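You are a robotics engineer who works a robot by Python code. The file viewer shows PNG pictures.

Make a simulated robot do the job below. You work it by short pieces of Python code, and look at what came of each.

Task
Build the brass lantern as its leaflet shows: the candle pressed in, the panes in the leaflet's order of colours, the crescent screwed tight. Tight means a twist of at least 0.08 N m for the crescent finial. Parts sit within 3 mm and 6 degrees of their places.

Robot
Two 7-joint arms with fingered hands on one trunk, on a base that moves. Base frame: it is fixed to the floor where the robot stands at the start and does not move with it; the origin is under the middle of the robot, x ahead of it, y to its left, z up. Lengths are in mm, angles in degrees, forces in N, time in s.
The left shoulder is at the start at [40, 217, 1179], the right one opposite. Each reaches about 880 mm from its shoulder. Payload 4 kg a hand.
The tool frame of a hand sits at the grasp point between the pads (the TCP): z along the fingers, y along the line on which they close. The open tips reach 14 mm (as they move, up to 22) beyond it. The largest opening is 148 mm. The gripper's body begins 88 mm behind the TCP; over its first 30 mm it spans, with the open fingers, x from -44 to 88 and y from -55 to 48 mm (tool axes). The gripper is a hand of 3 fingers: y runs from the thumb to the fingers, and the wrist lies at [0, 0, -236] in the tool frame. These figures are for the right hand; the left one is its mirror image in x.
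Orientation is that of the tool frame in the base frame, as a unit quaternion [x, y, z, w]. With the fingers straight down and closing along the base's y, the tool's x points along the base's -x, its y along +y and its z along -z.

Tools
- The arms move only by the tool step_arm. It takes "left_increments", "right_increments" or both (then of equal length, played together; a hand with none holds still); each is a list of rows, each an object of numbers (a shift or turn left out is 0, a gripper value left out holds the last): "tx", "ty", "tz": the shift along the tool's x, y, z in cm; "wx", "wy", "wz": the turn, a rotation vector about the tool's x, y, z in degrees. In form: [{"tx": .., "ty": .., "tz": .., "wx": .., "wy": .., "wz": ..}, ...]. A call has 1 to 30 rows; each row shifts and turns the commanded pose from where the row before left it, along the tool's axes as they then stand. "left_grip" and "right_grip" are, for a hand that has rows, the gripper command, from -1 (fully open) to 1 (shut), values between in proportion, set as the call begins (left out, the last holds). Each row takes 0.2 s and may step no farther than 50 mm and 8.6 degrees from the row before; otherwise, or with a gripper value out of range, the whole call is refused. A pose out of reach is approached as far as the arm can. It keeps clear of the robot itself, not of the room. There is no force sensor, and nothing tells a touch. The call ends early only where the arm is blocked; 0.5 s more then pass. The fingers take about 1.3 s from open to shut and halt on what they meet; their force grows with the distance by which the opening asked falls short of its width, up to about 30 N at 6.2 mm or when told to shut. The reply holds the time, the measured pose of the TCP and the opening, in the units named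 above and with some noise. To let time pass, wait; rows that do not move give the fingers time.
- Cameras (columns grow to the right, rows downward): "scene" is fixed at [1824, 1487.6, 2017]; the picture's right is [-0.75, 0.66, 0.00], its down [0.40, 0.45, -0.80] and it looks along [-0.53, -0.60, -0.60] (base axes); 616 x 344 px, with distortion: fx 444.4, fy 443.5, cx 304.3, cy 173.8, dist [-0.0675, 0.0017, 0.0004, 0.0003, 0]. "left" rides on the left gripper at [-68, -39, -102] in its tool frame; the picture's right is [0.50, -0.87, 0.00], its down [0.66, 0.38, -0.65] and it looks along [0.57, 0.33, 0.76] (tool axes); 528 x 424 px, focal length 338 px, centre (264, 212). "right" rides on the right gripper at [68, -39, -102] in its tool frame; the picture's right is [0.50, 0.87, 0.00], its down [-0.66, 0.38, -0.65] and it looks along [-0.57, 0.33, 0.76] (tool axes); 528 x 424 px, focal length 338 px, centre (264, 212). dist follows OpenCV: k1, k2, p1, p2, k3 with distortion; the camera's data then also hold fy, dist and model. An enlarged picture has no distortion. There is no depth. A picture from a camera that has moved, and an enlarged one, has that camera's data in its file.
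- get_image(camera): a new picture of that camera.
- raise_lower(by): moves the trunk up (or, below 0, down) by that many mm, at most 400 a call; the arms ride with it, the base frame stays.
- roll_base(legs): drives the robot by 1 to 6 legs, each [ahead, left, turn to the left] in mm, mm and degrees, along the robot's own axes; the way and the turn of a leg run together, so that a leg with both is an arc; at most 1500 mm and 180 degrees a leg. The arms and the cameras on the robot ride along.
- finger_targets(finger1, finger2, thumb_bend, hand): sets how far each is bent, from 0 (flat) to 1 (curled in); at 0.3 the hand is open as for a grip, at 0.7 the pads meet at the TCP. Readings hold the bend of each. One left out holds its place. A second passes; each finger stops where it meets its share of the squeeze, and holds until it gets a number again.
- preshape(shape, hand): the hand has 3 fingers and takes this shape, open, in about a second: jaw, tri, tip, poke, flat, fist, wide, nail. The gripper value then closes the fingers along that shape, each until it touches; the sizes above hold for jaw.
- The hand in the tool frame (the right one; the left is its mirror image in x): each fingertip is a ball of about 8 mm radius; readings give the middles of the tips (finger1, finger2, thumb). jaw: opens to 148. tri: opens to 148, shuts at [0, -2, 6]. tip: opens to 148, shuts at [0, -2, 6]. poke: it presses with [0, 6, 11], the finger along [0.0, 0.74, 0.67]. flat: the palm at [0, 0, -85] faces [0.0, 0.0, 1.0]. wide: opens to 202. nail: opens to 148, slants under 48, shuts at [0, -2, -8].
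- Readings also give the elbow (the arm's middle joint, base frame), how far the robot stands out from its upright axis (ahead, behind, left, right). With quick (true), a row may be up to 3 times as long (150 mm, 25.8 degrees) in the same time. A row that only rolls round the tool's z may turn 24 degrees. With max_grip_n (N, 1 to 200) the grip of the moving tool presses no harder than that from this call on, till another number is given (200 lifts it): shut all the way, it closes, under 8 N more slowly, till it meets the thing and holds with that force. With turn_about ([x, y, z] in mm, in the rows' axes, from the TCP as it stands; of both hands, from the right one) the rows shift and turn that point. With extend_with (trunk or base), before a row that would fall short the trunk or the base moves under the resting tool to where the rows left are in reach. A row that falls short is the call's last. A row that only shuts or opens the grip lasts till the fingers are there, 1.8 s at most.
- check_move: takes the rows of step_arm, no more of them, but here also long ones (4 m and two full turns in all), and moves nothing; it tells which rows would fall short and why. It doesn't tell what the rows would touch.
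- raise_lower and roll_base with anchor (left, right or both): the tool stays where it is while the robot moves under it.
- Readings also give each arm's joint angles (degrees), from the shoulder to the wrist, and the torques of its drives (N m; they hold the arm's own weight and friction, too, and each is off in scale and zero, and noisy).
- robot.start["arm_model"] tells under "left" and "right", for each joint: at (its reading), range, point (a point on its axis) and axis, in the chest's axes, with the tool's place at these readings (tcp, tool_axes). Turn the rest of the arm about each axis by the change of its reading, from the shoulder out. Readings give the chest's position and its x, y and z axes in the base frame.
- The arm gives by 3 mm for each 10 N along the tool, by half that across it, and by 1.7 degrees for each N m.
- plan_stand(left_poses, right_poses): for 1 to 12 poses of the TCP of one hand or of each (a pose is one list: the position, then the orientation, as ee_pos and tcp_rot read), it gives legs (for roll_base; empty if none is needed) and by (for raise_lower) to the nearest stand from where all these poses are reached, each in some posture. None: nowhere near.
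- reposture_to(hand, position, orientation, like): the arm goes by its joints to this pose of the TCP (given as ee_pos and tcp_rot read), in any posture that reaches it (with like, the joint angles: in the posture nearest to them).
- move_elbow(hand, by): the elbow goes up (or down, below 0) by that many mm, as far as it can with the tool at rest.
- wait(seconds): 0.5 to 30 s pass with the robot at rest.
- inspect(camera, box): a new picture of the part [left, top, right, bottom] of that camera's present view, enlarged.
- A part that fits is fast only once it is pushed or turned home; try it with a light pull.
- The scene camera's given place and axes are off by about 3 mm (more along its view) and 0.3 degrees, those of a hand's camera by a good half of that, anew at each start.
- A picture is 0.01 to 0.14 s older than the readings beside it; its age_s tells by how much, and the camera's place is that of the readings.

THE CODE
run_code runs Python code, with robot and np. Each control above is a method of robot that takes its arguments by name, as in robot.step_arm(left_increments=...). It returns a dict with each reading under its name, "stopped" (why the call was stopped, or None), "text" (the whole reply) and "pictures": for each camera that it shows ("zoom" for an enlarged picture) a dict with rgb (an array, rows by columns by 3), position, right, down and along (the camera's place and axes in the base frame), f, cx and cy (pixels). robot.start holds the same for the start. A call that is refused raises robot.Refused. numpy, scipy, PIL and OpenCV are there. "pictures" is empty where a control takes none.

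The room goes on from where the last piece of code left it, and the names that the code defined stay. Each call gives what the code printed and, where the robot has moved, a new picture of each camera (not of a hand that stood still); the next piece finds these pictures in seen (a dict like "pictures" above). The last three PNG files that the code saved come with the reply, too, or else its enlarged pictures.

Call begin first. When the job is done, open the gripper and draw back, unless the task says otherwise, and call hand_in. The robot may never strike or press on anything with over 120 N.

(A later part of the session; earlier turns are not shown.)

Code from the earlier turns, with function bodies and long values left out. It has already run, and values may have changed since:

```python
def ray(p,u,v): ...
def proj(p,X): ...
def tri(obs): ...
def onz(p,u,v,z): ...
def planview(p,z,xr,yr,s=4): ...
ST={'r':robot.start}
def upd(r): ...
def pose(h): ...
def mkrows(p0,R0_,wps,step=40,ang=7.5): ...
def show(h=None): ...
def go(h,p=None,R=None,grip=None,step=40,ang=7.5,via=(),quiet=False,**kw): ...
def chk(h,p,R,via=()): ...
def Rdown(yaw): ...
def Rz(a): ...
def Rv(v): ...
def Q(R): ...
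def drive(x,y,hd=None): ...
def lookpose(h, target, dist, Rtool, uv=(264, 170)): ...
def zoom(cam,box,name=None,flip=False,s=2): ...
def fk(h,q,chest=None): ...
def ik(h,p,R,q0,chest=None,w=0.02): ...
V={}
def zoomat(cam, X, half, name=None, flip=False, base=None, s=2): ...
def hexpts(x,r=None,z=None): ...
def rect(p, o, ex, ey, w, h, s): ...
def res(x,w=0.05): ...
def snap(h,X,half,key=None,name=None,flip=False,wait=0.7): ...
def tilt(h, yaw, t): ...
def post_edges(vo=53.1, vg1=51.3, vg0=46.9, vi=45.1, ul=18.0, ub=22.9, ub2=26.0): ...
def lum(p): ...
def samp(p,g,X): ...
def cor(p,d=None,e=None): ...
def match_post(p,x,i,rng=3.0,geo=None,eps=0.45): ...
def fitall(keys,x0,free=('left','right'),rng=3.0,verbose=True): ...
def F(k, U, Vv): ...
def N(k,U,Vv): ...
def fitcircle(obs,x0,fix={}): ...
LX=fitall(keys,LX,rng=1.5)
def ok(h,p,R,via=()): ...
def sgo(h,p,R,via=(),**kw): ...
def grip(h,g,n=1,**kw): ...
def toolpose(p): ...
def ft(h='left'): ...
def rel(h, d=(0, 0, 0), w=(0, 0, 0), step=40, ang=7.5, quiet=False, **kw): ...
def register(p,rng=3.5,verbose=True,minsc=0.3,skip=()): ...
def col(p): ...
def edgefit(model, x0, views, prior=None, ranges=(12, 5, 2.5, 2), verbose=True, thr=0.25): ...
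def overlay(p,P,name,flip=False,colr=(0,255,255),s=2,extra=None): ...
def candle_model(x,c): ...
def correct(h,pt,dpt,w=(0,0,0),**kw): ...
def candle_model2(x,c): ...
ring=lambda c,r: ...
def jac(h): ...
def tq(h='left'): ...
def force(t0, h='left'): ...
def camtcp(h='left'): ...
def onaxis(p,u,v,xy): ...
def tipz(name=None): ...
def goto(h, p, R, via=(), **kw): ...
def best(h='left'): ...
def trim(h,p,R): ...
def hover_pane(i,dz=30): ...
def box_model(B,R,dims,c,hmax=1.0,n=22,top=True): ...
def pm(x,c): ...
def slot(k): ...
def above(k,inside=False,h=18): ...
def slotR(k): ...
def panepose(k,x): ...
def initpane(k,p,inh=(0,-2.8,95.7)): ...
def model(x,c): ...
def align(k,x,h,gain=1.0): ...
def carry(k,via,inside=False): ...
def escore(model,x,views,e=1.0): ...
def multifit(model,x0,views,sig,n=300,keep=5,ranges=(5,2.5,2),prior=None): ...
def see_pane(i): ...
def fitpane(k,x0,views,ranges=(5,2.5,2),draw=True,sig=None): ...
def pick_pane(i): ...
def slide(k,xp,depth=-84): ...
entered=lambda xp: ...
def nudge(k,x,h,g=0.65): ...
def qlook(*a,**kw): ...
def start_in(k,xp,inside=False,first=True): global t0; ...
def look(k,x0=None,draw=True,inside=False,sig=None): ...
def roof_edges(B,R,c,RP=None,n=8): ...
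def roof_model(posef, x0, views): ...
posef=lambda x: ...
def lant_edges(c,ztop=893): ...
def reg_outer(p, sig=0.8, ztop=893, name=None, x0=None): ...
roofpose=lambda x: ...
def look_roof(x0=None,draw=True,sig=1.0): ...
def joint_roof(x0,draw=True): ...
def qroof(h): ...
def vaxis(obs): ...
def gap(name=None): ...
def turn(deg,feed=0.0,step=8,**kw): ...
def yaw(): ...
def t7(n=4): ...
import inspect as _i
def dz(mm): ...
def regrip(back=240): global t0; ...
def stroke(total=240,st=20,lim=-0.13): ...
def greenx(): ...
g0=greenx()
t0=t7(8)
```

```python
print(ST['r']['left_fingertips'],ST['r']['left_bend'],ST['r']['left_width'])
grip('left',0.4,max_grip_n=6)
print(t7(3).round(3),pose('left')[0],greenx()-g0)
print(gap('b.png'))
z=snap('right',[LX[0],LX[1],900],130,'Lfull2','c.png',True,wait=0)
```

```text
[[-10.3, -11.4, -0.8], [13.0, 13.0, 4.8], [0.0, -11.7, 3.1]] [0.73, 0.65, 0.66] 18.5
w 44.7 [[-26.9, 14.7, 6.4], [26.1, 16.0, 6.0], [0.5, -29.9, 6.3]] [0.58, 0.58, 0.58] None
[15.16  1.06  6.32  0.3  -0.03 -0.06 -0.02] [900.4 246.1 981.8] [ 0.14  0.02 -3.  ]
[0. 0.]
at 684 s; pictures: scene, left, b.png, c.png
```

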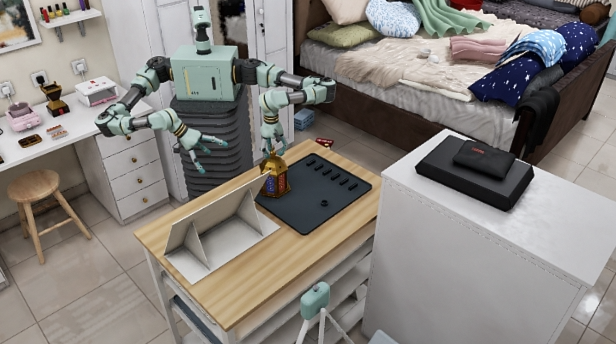

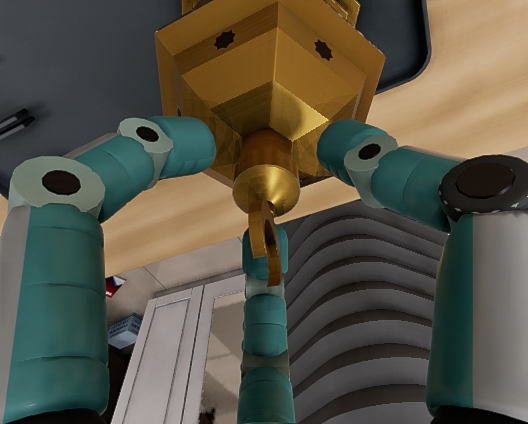

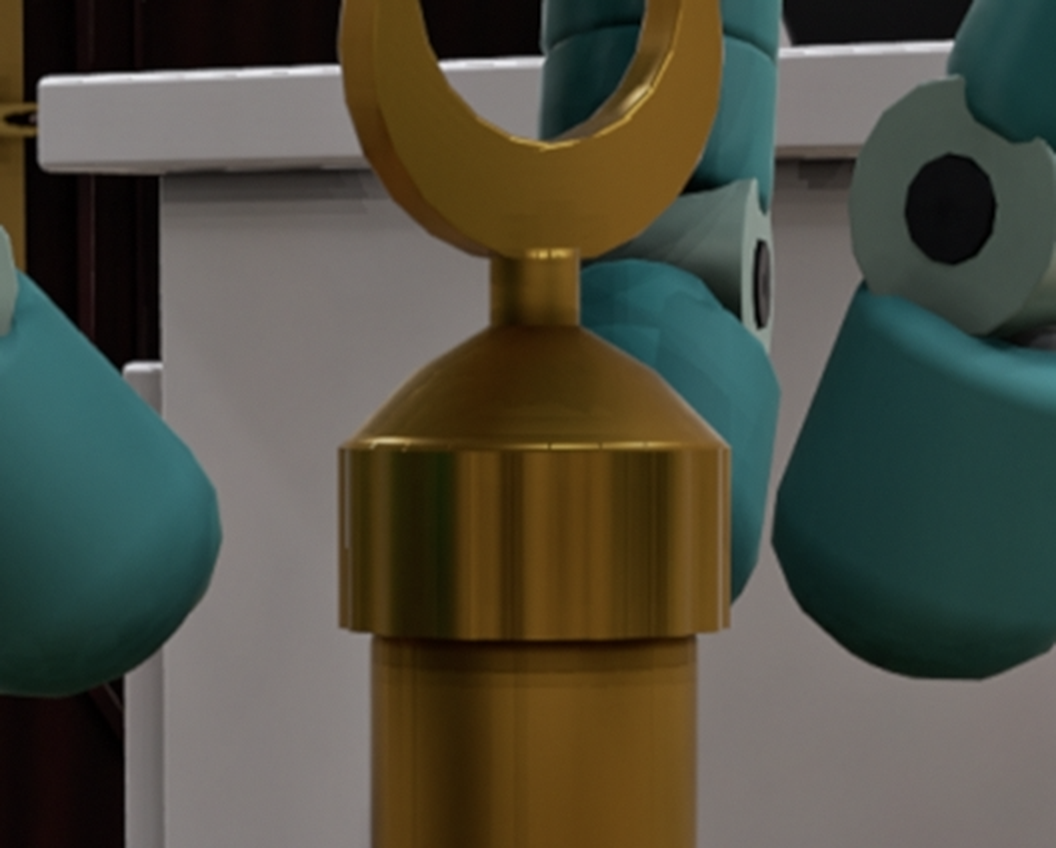

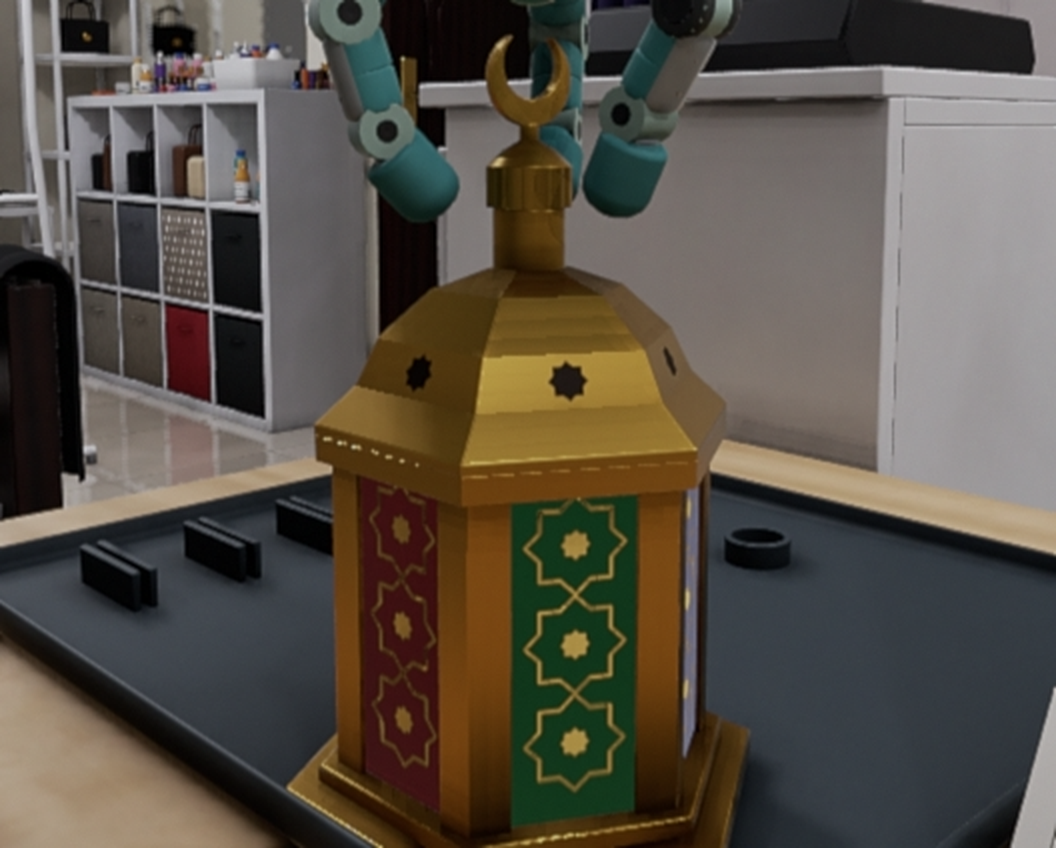

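```python
def cres(name=None):
    z=snap('right',[LX[0],LX[1],1003],22,'Cr',name,True,wait=0)
    a=z['rgb'][::-1,::-1].astype(float)
    m=(a[...,0]>1.9*a[...,2]+8)&(a[...,0]>35)&(a[...,1]>0.5*a[...,0])
    H,W=m.shape
    from scipy import ndimage as ni
    l,n=ni.label(m);s=ni.sum(m,l,range(1,n+1));m=l==np.argmax(s)+1
    w=[(np.ptp(np.nonzero(r)[0])+1 if r.any() else 0) for r in m[:int(H*0.6)]]
    return np.sort(w)[-15:].mean().round(1)
dz(-1.5)
turn(-138,0,step=16)
turn(8,0)
t0=t7(8)
print(round(yaw(),1),pose('left')[0],gap('a.png'),t0.round(3),cres('b.png'),cres())
```

```text
319.8 [902.  244.7 982.4] [0. 0.] [15.48  5.31  5.88  0.64  0.03 -0.   -0.03] 239.7 239.7
at 692 s; pictures: scene, left, a.png, b.png
```

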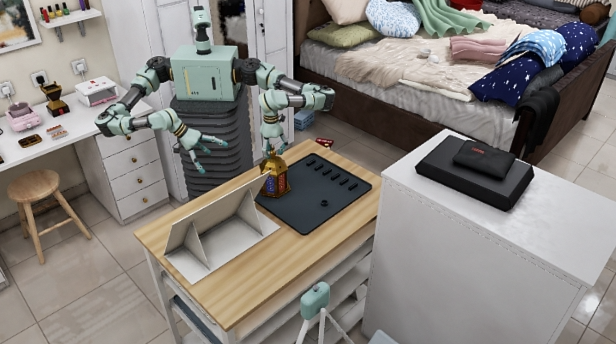

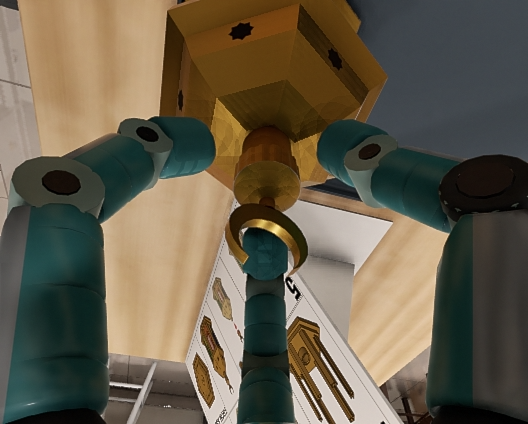

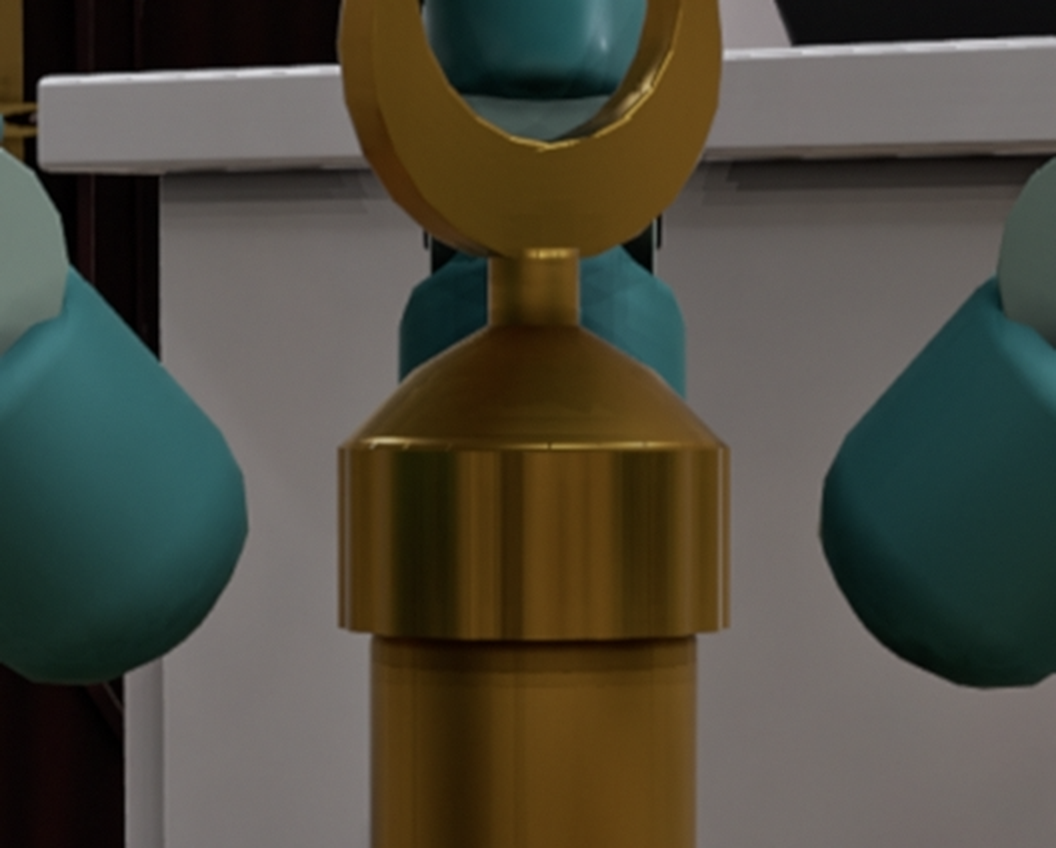

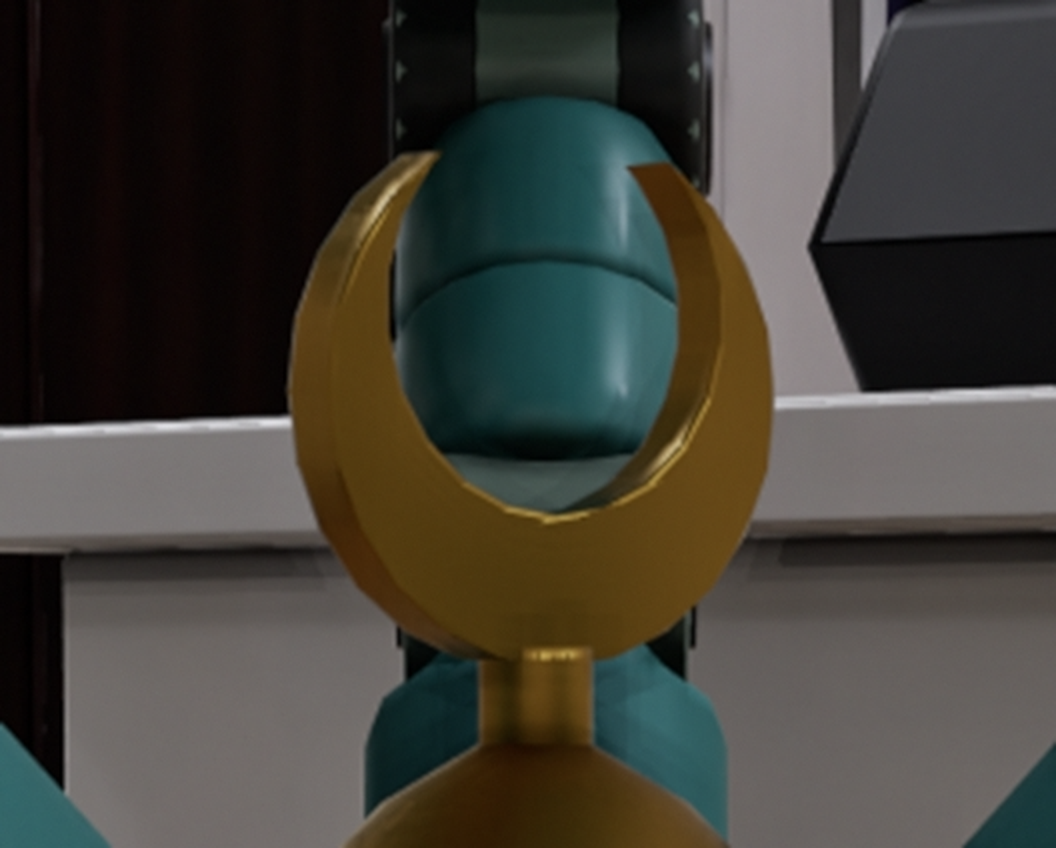

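```python
grip('left',1.0,max_grip_n=6)
grip('left',1.0,max_grip_n=12)
dz(2.5)
print(t7(4).round(3),force(t0).round(1),cres())
def tips():return np.array(ST['r']['left_fingertips'])
f0=tips()
for k in range(9):
    r=turn(3,0);d=np.abs(tips()-f0).max()
    if d>4.5:print('slip',tips());break
    ts=[]
    for i in range(4):
        upd(robot.wait(seconds=0.5));ts.append(tq()[6]);d=np.abs(tips()-f0).max()
        if d>4.5:break
    t=np.mean(ts);g=greenx()
    print(round(yaw(),1),round(t-t0[6],3),np.round(ts,2),ST['r']['left_width'],tips().tolist(),(g-g0)[0].round(2),cres())
    if d>4.5 or t-t0[6]<-0.17 or abs(g[0]-g0[0])>1.5:break
z=snap('right',[LX[0],LX[1],900],130,'Lfull2','c.png',True,wait=0);print(cres('b.png'))
```

```text
w 19.8 [[-16.4, 8.7, 5.7], [14.5, 8.6, 5.4], [-0.1, -18.5, 6.3]] [0.64, 0.65, 0.64] None
w 20.3 [[-16.4, 8.7, 5.7], [14.2, 9.4, 6.0], [-0.2, -17.9, 6.2]] [0.65, 0.65, 0.64] None
[13.84  5.53  5.39  0.81  0.2   0.23 -0.01] [-1.2 -0.6 -2.7] 240.1
317.1 -0.027 [-0.07 -0.05 -0.06 -0.03] 20.6 [[-14.7, 8.6, 5.5], [13.9, 9.5, 6.5], [-0.2, -17.9, 6.2]] 0.04 239.9
314.0 -0.08 [-0.09 -0.15 -0.11 -0.07] 20.0 [[-15.0, 9.4, 4.3], [15.8, 9.3, 6.0], [0.3, -18.4, 5.5]] 0.04 242.5
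311.2 -0.148 [-0.18 -0.18 -0.16 -0.17] 21.0 [[-15.4, 10.6, 5.4], [15.8, 9.3, 6.0], [-0.6, -17.9, 4.8]] 0.13 243.5
308.2 -0.168 [-0.14 -0.22 -0.22 -0.19] 21.3 [[-15.4, 10.6, 5.4], [14.4, 9.3, 5.9], [-0.6, -17.9, 4.8]] 0.1 243.3
305.3 -0.168 [-0.13 -0.22 -0.22 -0.2 ] 19.7 [[-16.4, 10.5, 6.0], [14.4, 9.3, 5.9], [0.1, -17.3, 5.7]] 0.38 243.5
302.2 -0.25 [-0.23 -0.27 -0.31 -0.29] 20.2 [[-16.4, 10.5, 6.0], [14.5, 7.3, 6.4], [0.0, -18.1, 6.1]] 0.84 244.4
244.3
at 713 s; pictures: scene, left, c.png, b.png
```

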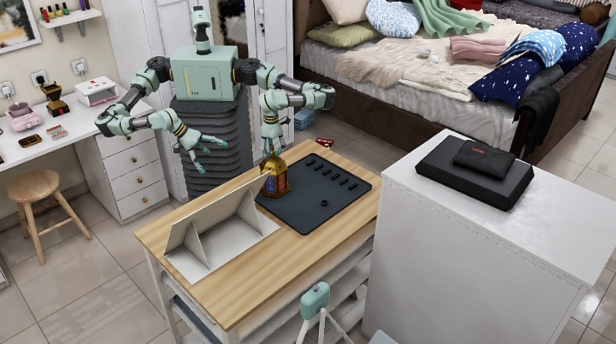

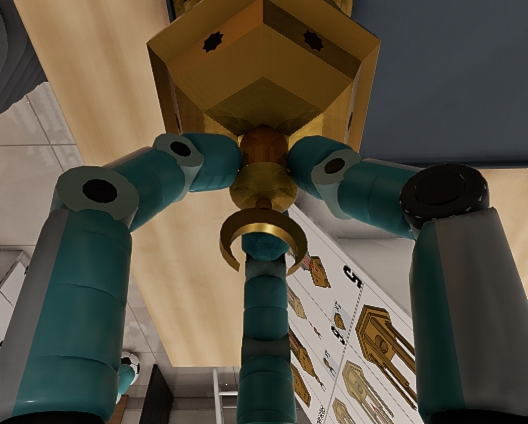

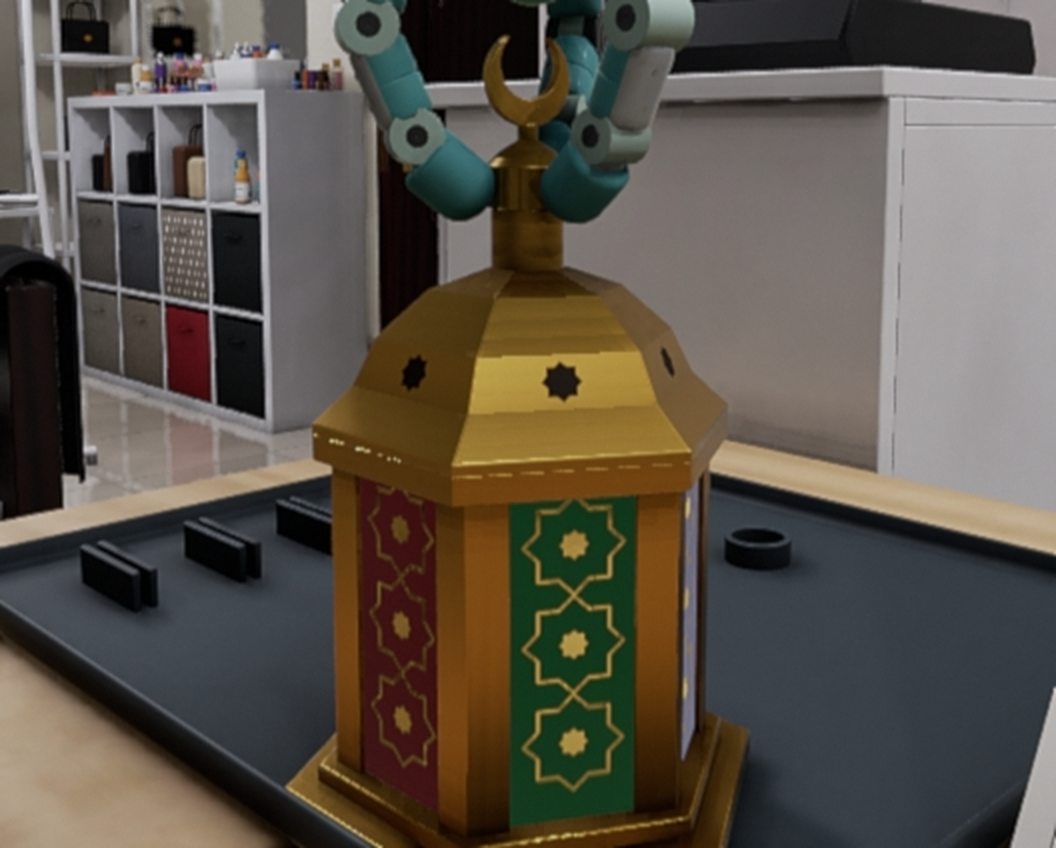

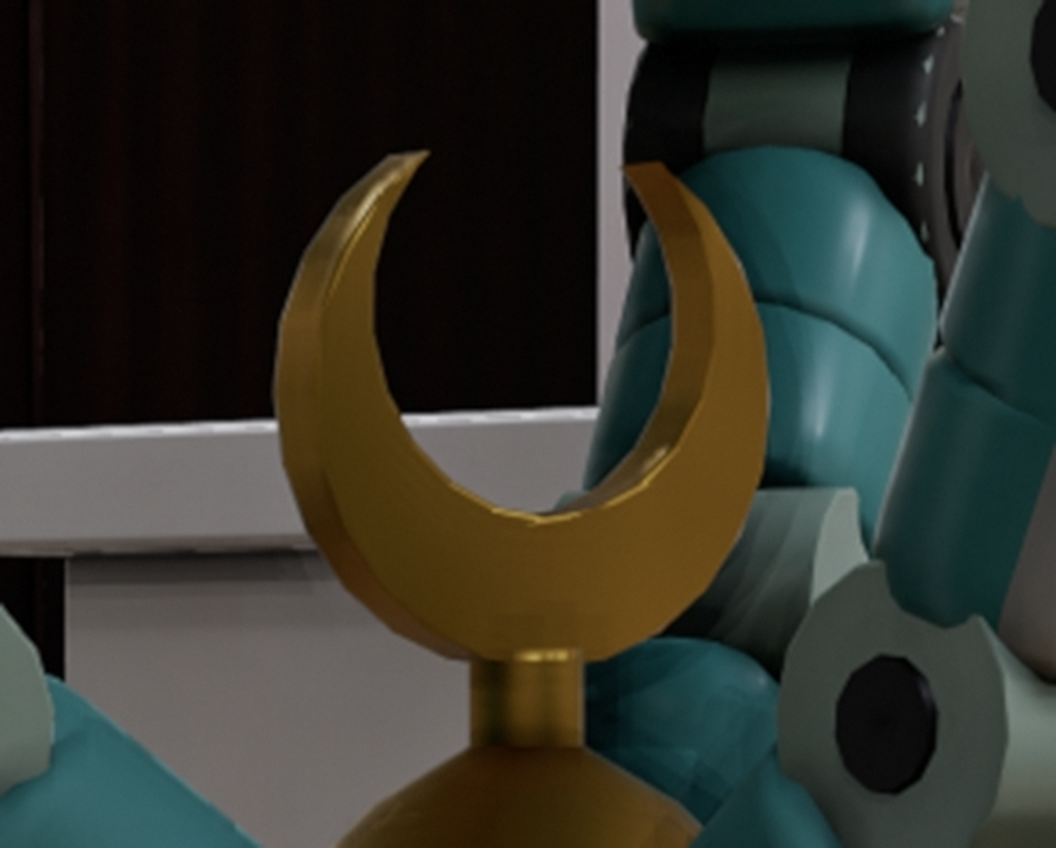

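```python
print((t7(6)-t0).round(3),force(t0).round(1),tips())
z=snap('right',[LX[0],LX[1],975],22,None,'a.png',True,wait=0)
z=snap('left',[LX[0],LX[1],975],25,None,'b.png',False,wait=0)
```

```text
[-2.47  1.06 -1.17  0.09  0.25  0.6  -0.23] [-3.3 -0.3 -3.6] [[-16.4  10.5   6. ]
 [ 14.5   7.3   6.4]
 [  0.  -18.1   6.1]]
at 716 s; pictures: scene, a.png, b.png
```

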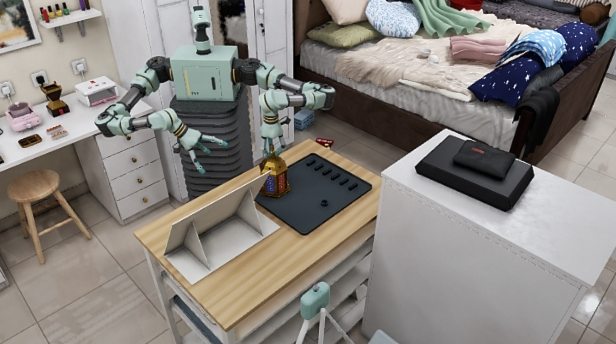

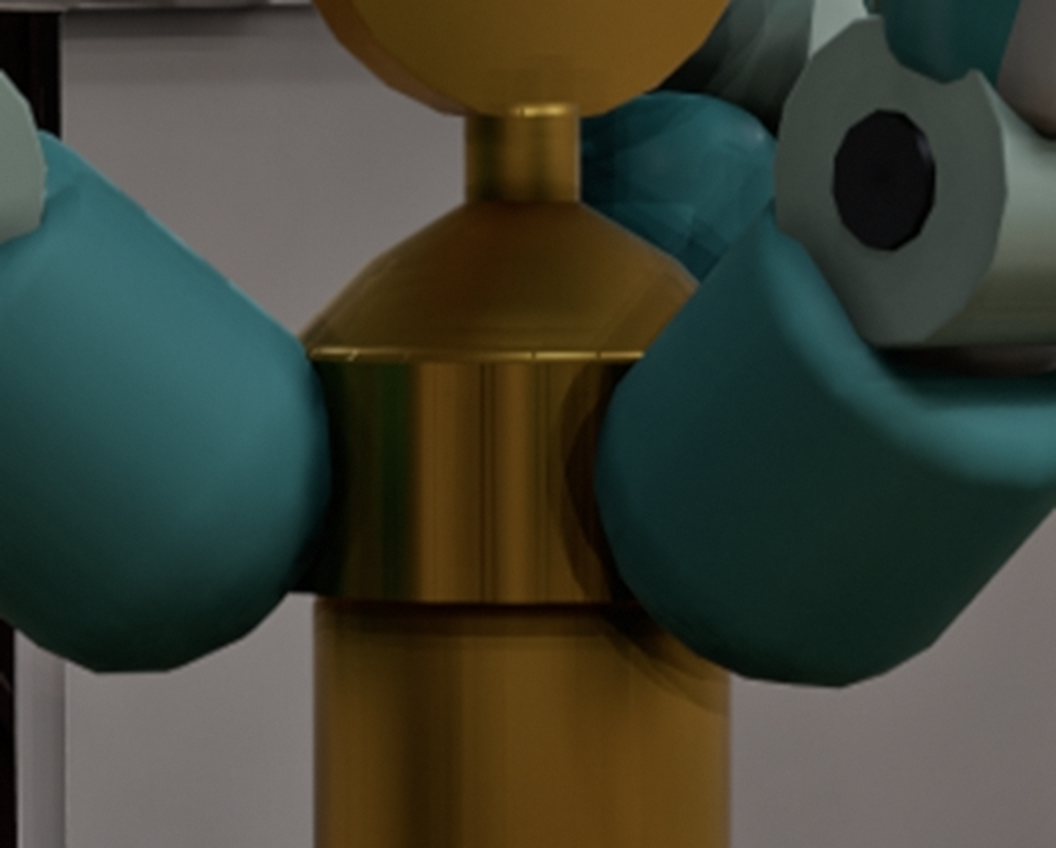

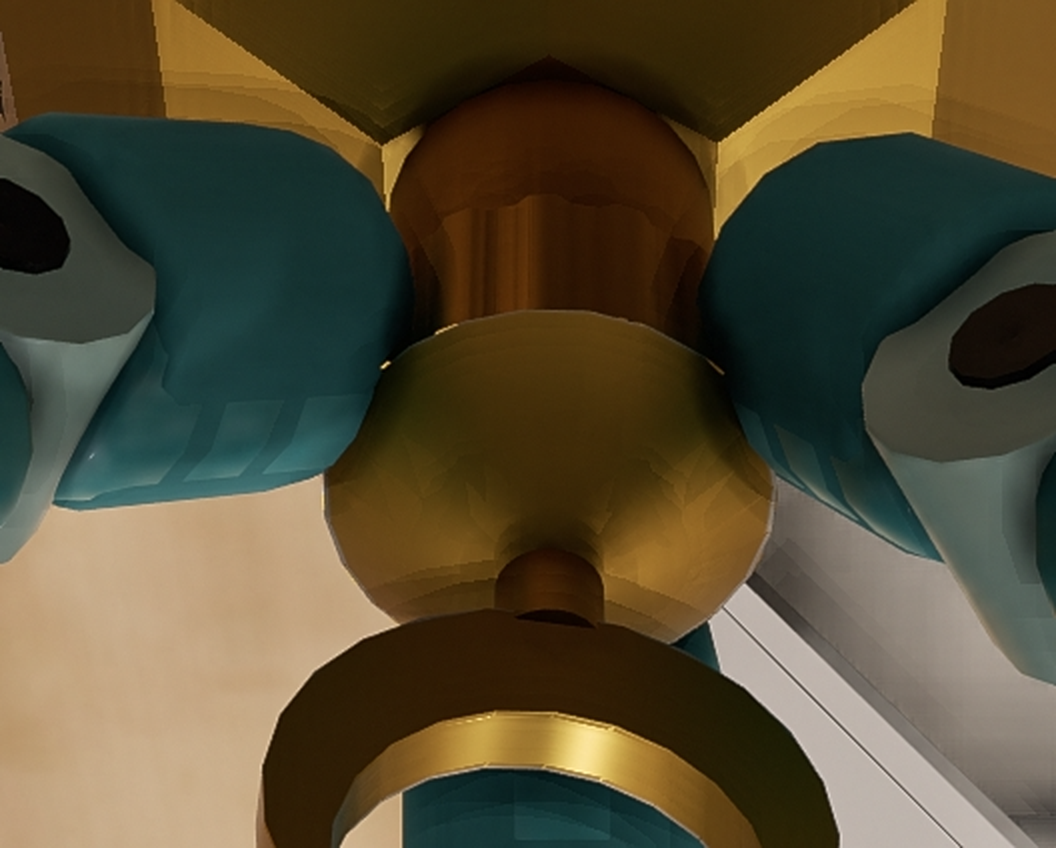

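```python
grip('left',0.3,max_grip_n=6)
print((t7(4)-t0).round(3))
r=upd(robot.step_arm(left_increments=[{'tz':-1.0}]*3+[{'tz':-2.0}]*4))
print(pose('left')[0],r['stopped'])
upd(robot.wait(seconds=1))
print(cres(),greenx()-g0)
z=snap('right',[LX[0],LX[1],975],28,None,'a.png',True,wait=0)
z=snap('right',[LX[0],LX[1],900],130,'Lfull3','b.png',True,wait=0)
z=snap('left',[LX[0],LX[1],920],110,None,'c.png',False,wait=0)
```

```text
w 52.6 [[-28.9, 17.6, 6.1], [30.2, 17.4, 5.2], [-0.2, -33.2, 6.6]] [0.56, 0.56, 0.56] None
[-0.23 -0.62  0.16  0.03 -0.04 -0.03  0.01]
[ 900.7  245.7 1090.1] None
244.2 [ 0.97 -0.05 -4.  ]
at 723 s; pictures: scene, left, a.png, b.png, c.png
```

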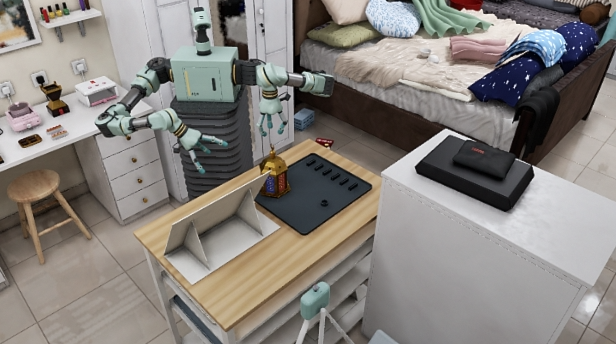

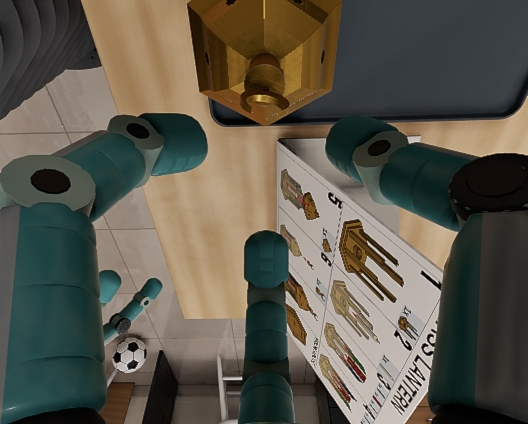

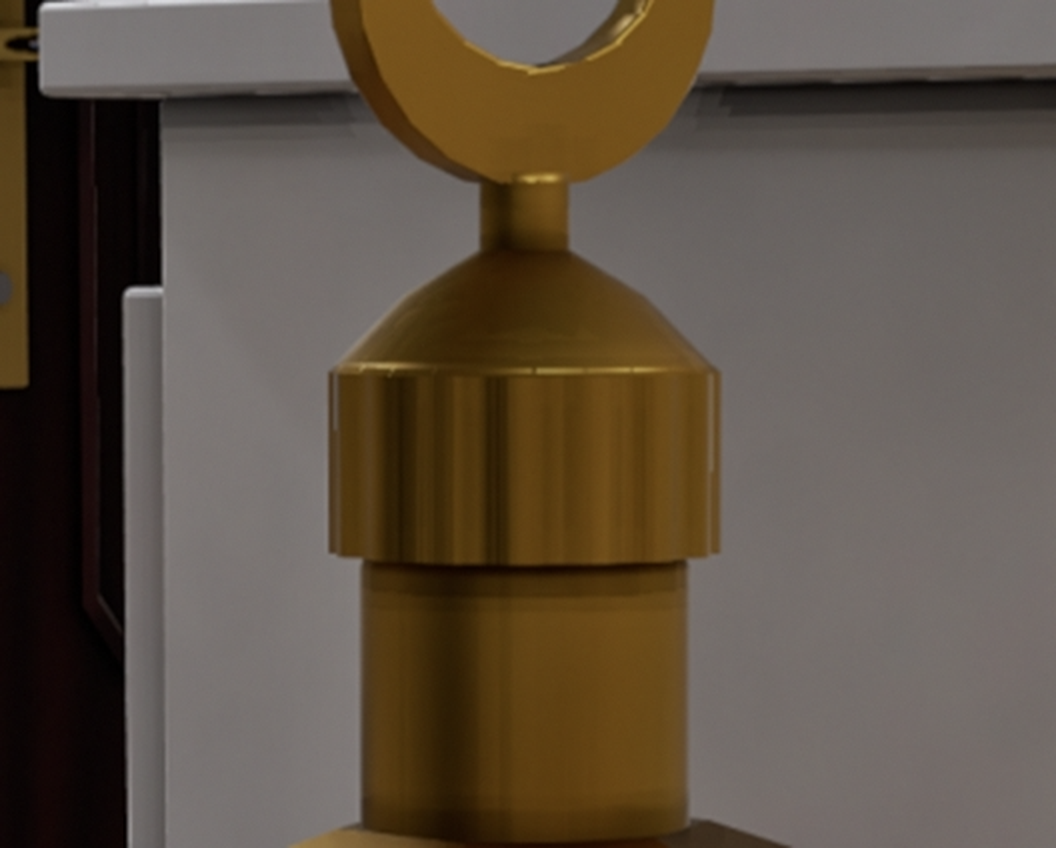

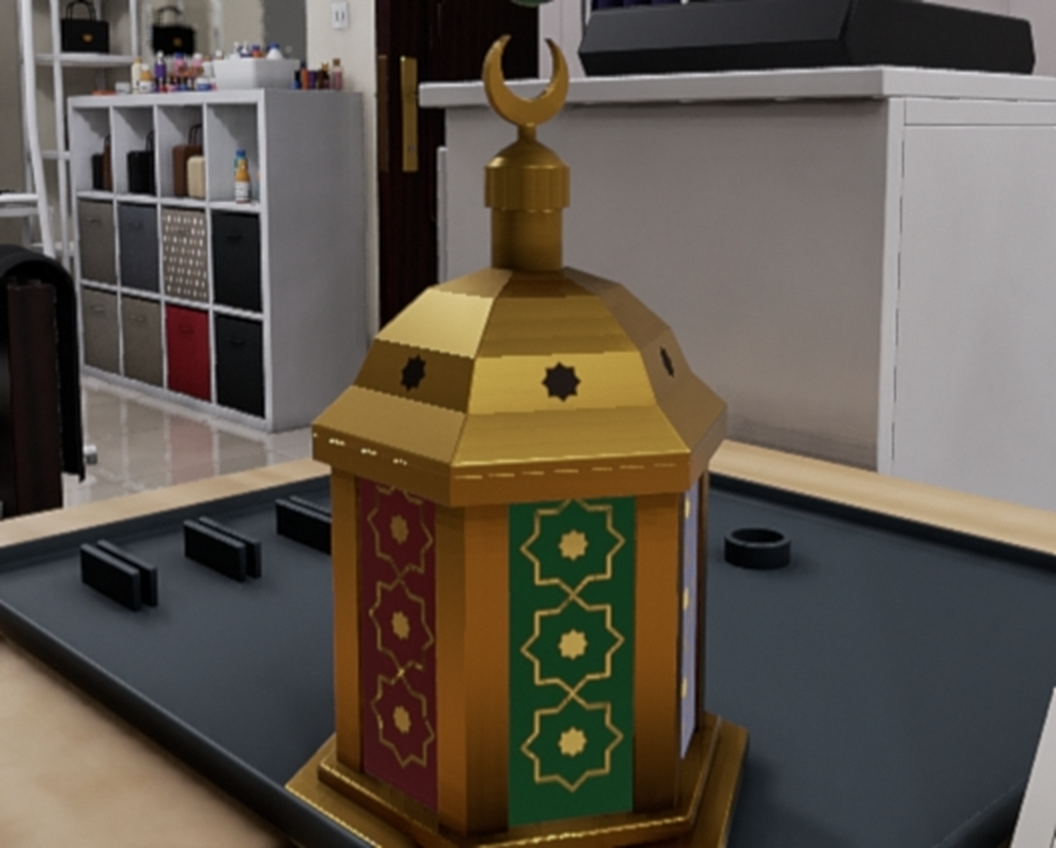

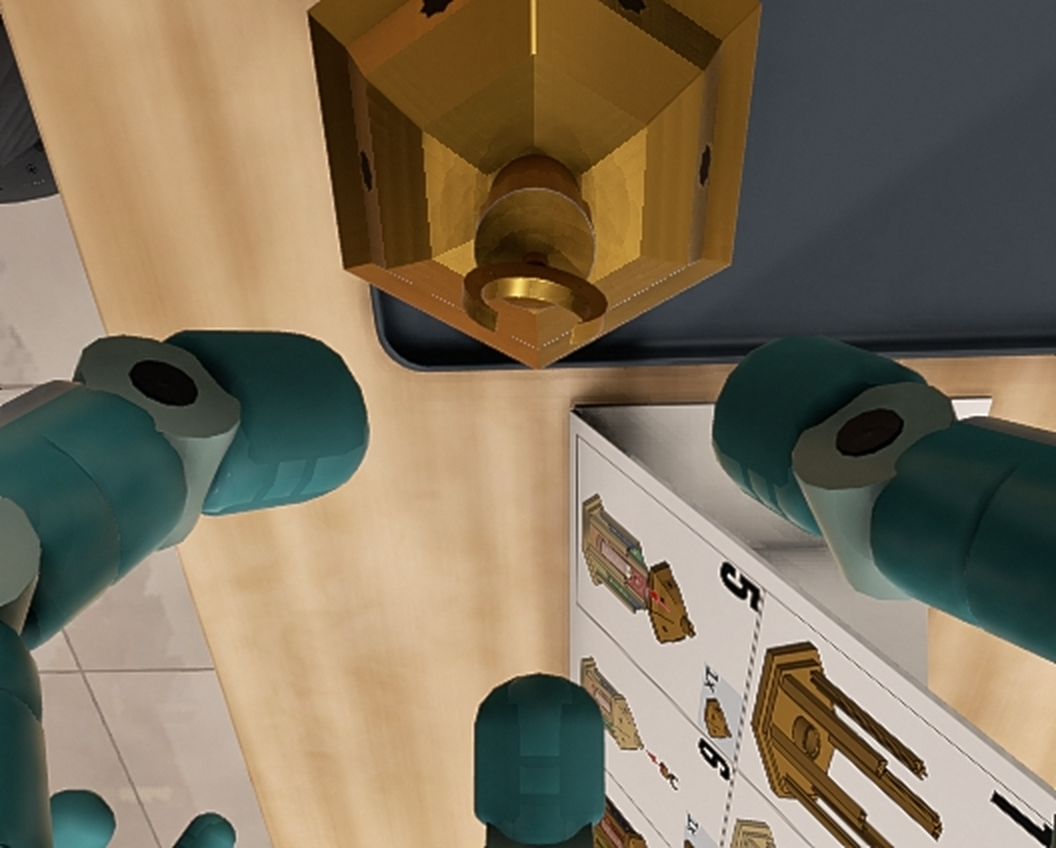

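```python
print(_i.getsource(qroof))
try: print(qroof('right'))
except Exception as e: print('qroof',e)
z=snap('scene',[LX[0],LX[1],890],150,None,'a.png',False,wait=0)
print([k for k in V.keys()])
```

```text
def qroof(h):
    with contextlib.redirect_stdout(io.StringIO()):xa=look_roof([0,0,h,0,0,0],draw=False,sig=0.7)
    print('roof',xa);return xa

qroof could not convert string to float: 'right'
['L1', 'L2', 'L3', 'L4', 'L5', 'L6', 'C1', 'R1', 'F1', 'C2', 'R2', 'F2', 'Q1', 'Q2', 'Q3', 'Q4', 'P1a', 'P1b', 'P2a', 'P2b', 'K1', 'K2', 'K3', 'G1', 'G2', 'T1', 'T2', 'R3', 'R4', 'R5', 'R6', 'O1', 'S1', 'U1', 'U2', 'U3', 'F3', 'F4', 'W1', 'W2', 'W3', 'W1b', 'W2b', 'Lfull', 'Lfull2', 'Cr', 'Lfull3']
at 723 s; pictures: scene, a.png
```

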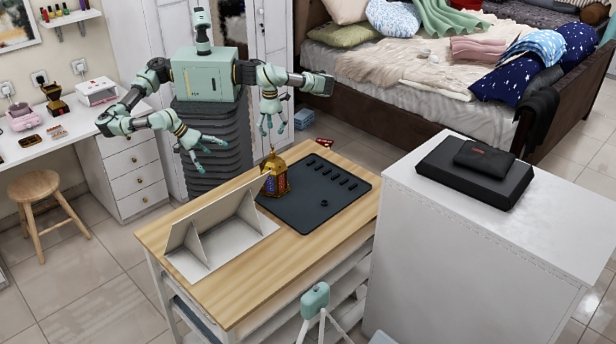

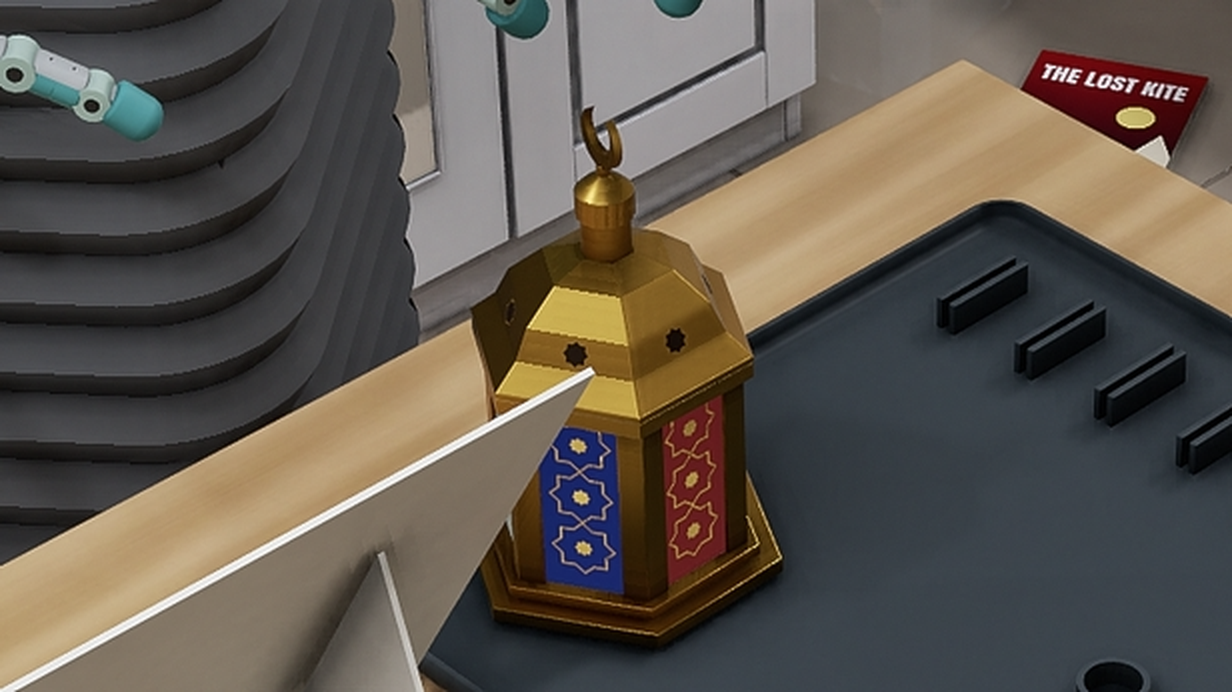

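```python
try: qroof(-7)
except Exception as e: print('qroof',e)
from PIL import Image
for k in ['L1','L2','L3','L4','L5','L6']: print(k,V[k]['rgb'].shape, V[k].get('cam'))
z=snap('left',[1100,150,880],140,None,'a.png',False,wait=0)
ims=[np.array(Image.fromarray(V[k]['rgb']).resize((528,424))) for k in ['L1','L2','L3','L4','L5','L6']]
Image.fromarray(np.vstack([np.hstack(ims[:3]),np.hstack(ims[3:])])).save('b.png')
```

```text
roof [-0.13  0.98 -6.61  0.3  -0.56 -1.77]
L1 (424, 528, 3) left
L2 (424, 528, 3) left
L3 (424, 528, 3) left
L4 (424, 528, 3) left
L5 (424, 528, 3) left
L6 (424, 528, 3) left
at 724 s; pictures: scene, a.png, b.png
```

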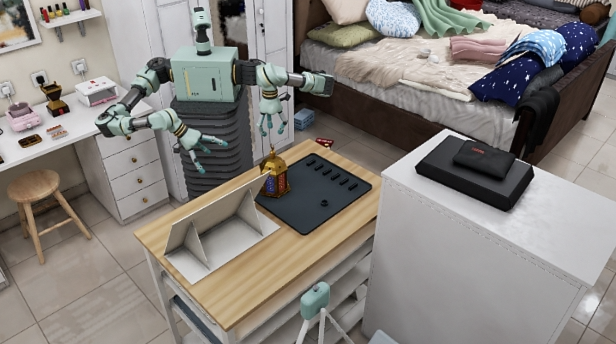

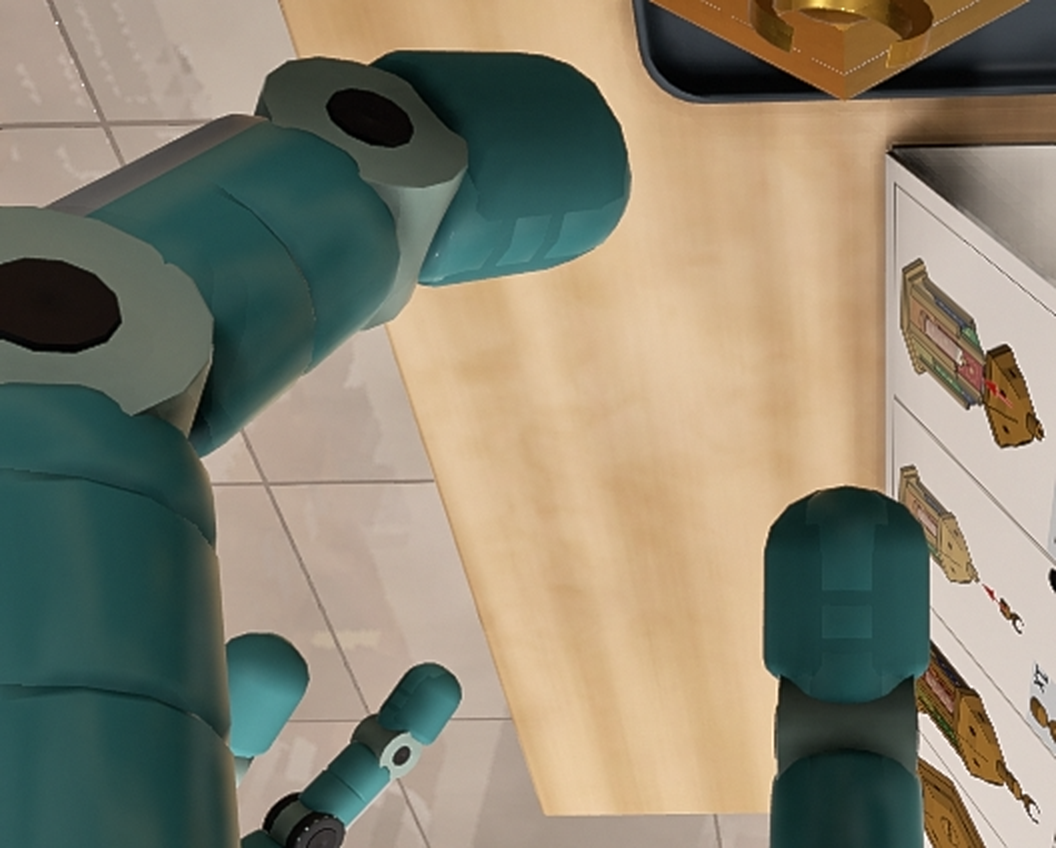

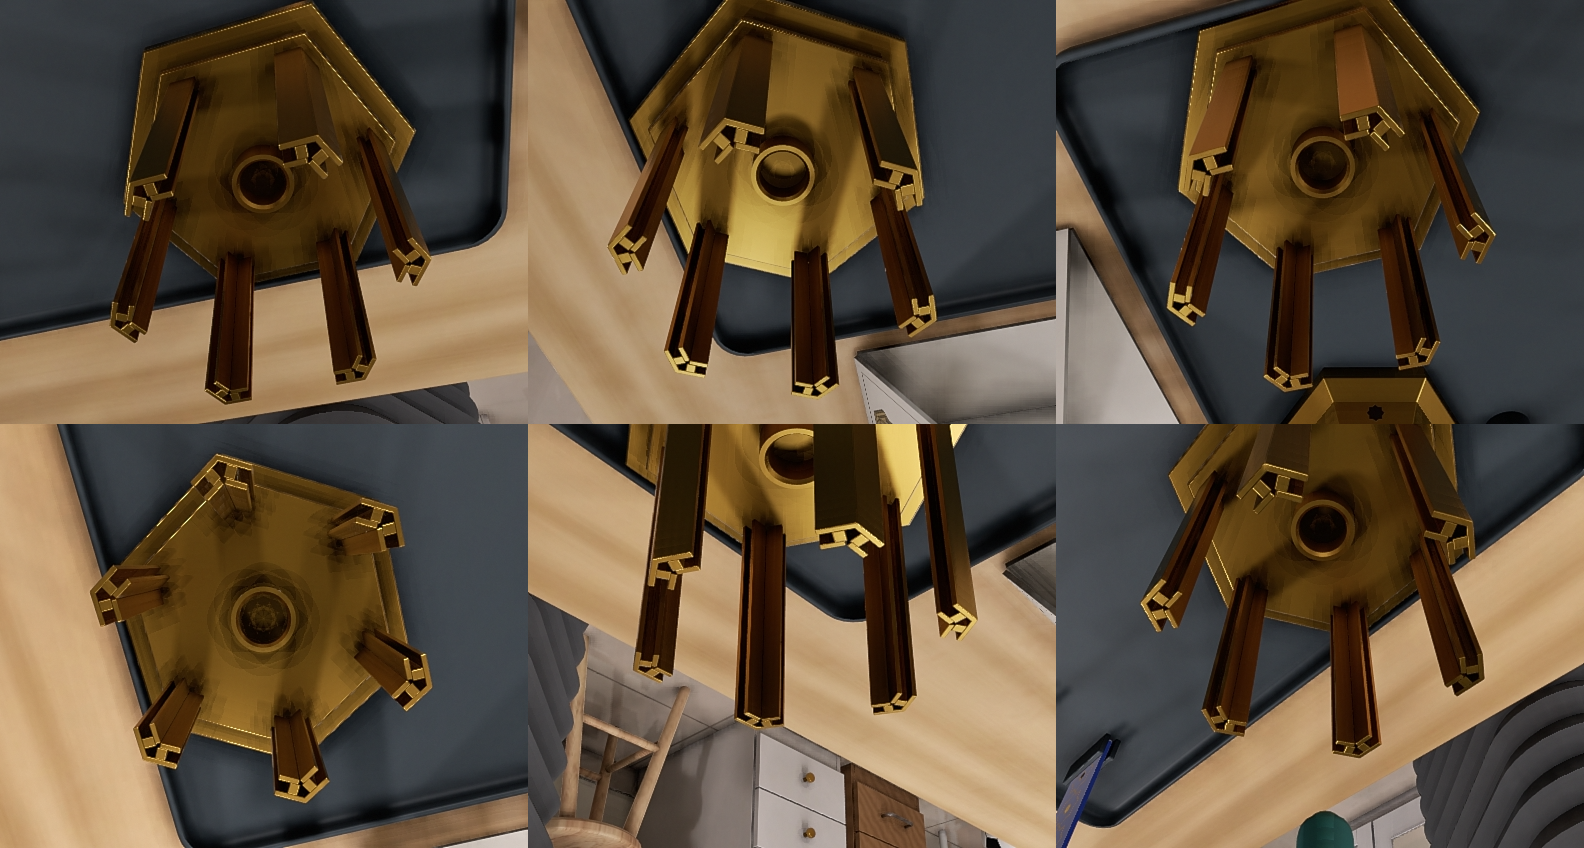

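```python
r=upd(robot.step_arm(left_increments=[{'tz':-2.0}]*2))
grip('left',-1.0,max_grip_n=200)
upd(robot.wait(seconds=1))
b=robot.get_image(camera='left')['pictures']['left']
Image.fromarray(np.rot90(b['rgb'],1)).resize((848,1056),Image.LANCZOS).save('a.png')
z=robot.inspect(camera='left',box=[270,100,480,330])['pictures']['zoom']
im=Image.fromarray(np.rot90(z['rgb'],1));im.resize((im.width*2,im.height*2),Image.LANCZOS).save('b.png')
print(pose('left')[0],pose('right')[0],ST['r']['right_width'])
```

```text
w 146.7 [[-71.5, 40.3, 6.1], [70.9, 40.2, 5.8], [0.6, -81.6, 5.5]] [0.3, 0.3, 0.31] None
[ 902.1  246.2 1128.7] [1099.9   79.1  966.5] 147.5
at 727 s; pictures: scene, left, a.png, b.png
```

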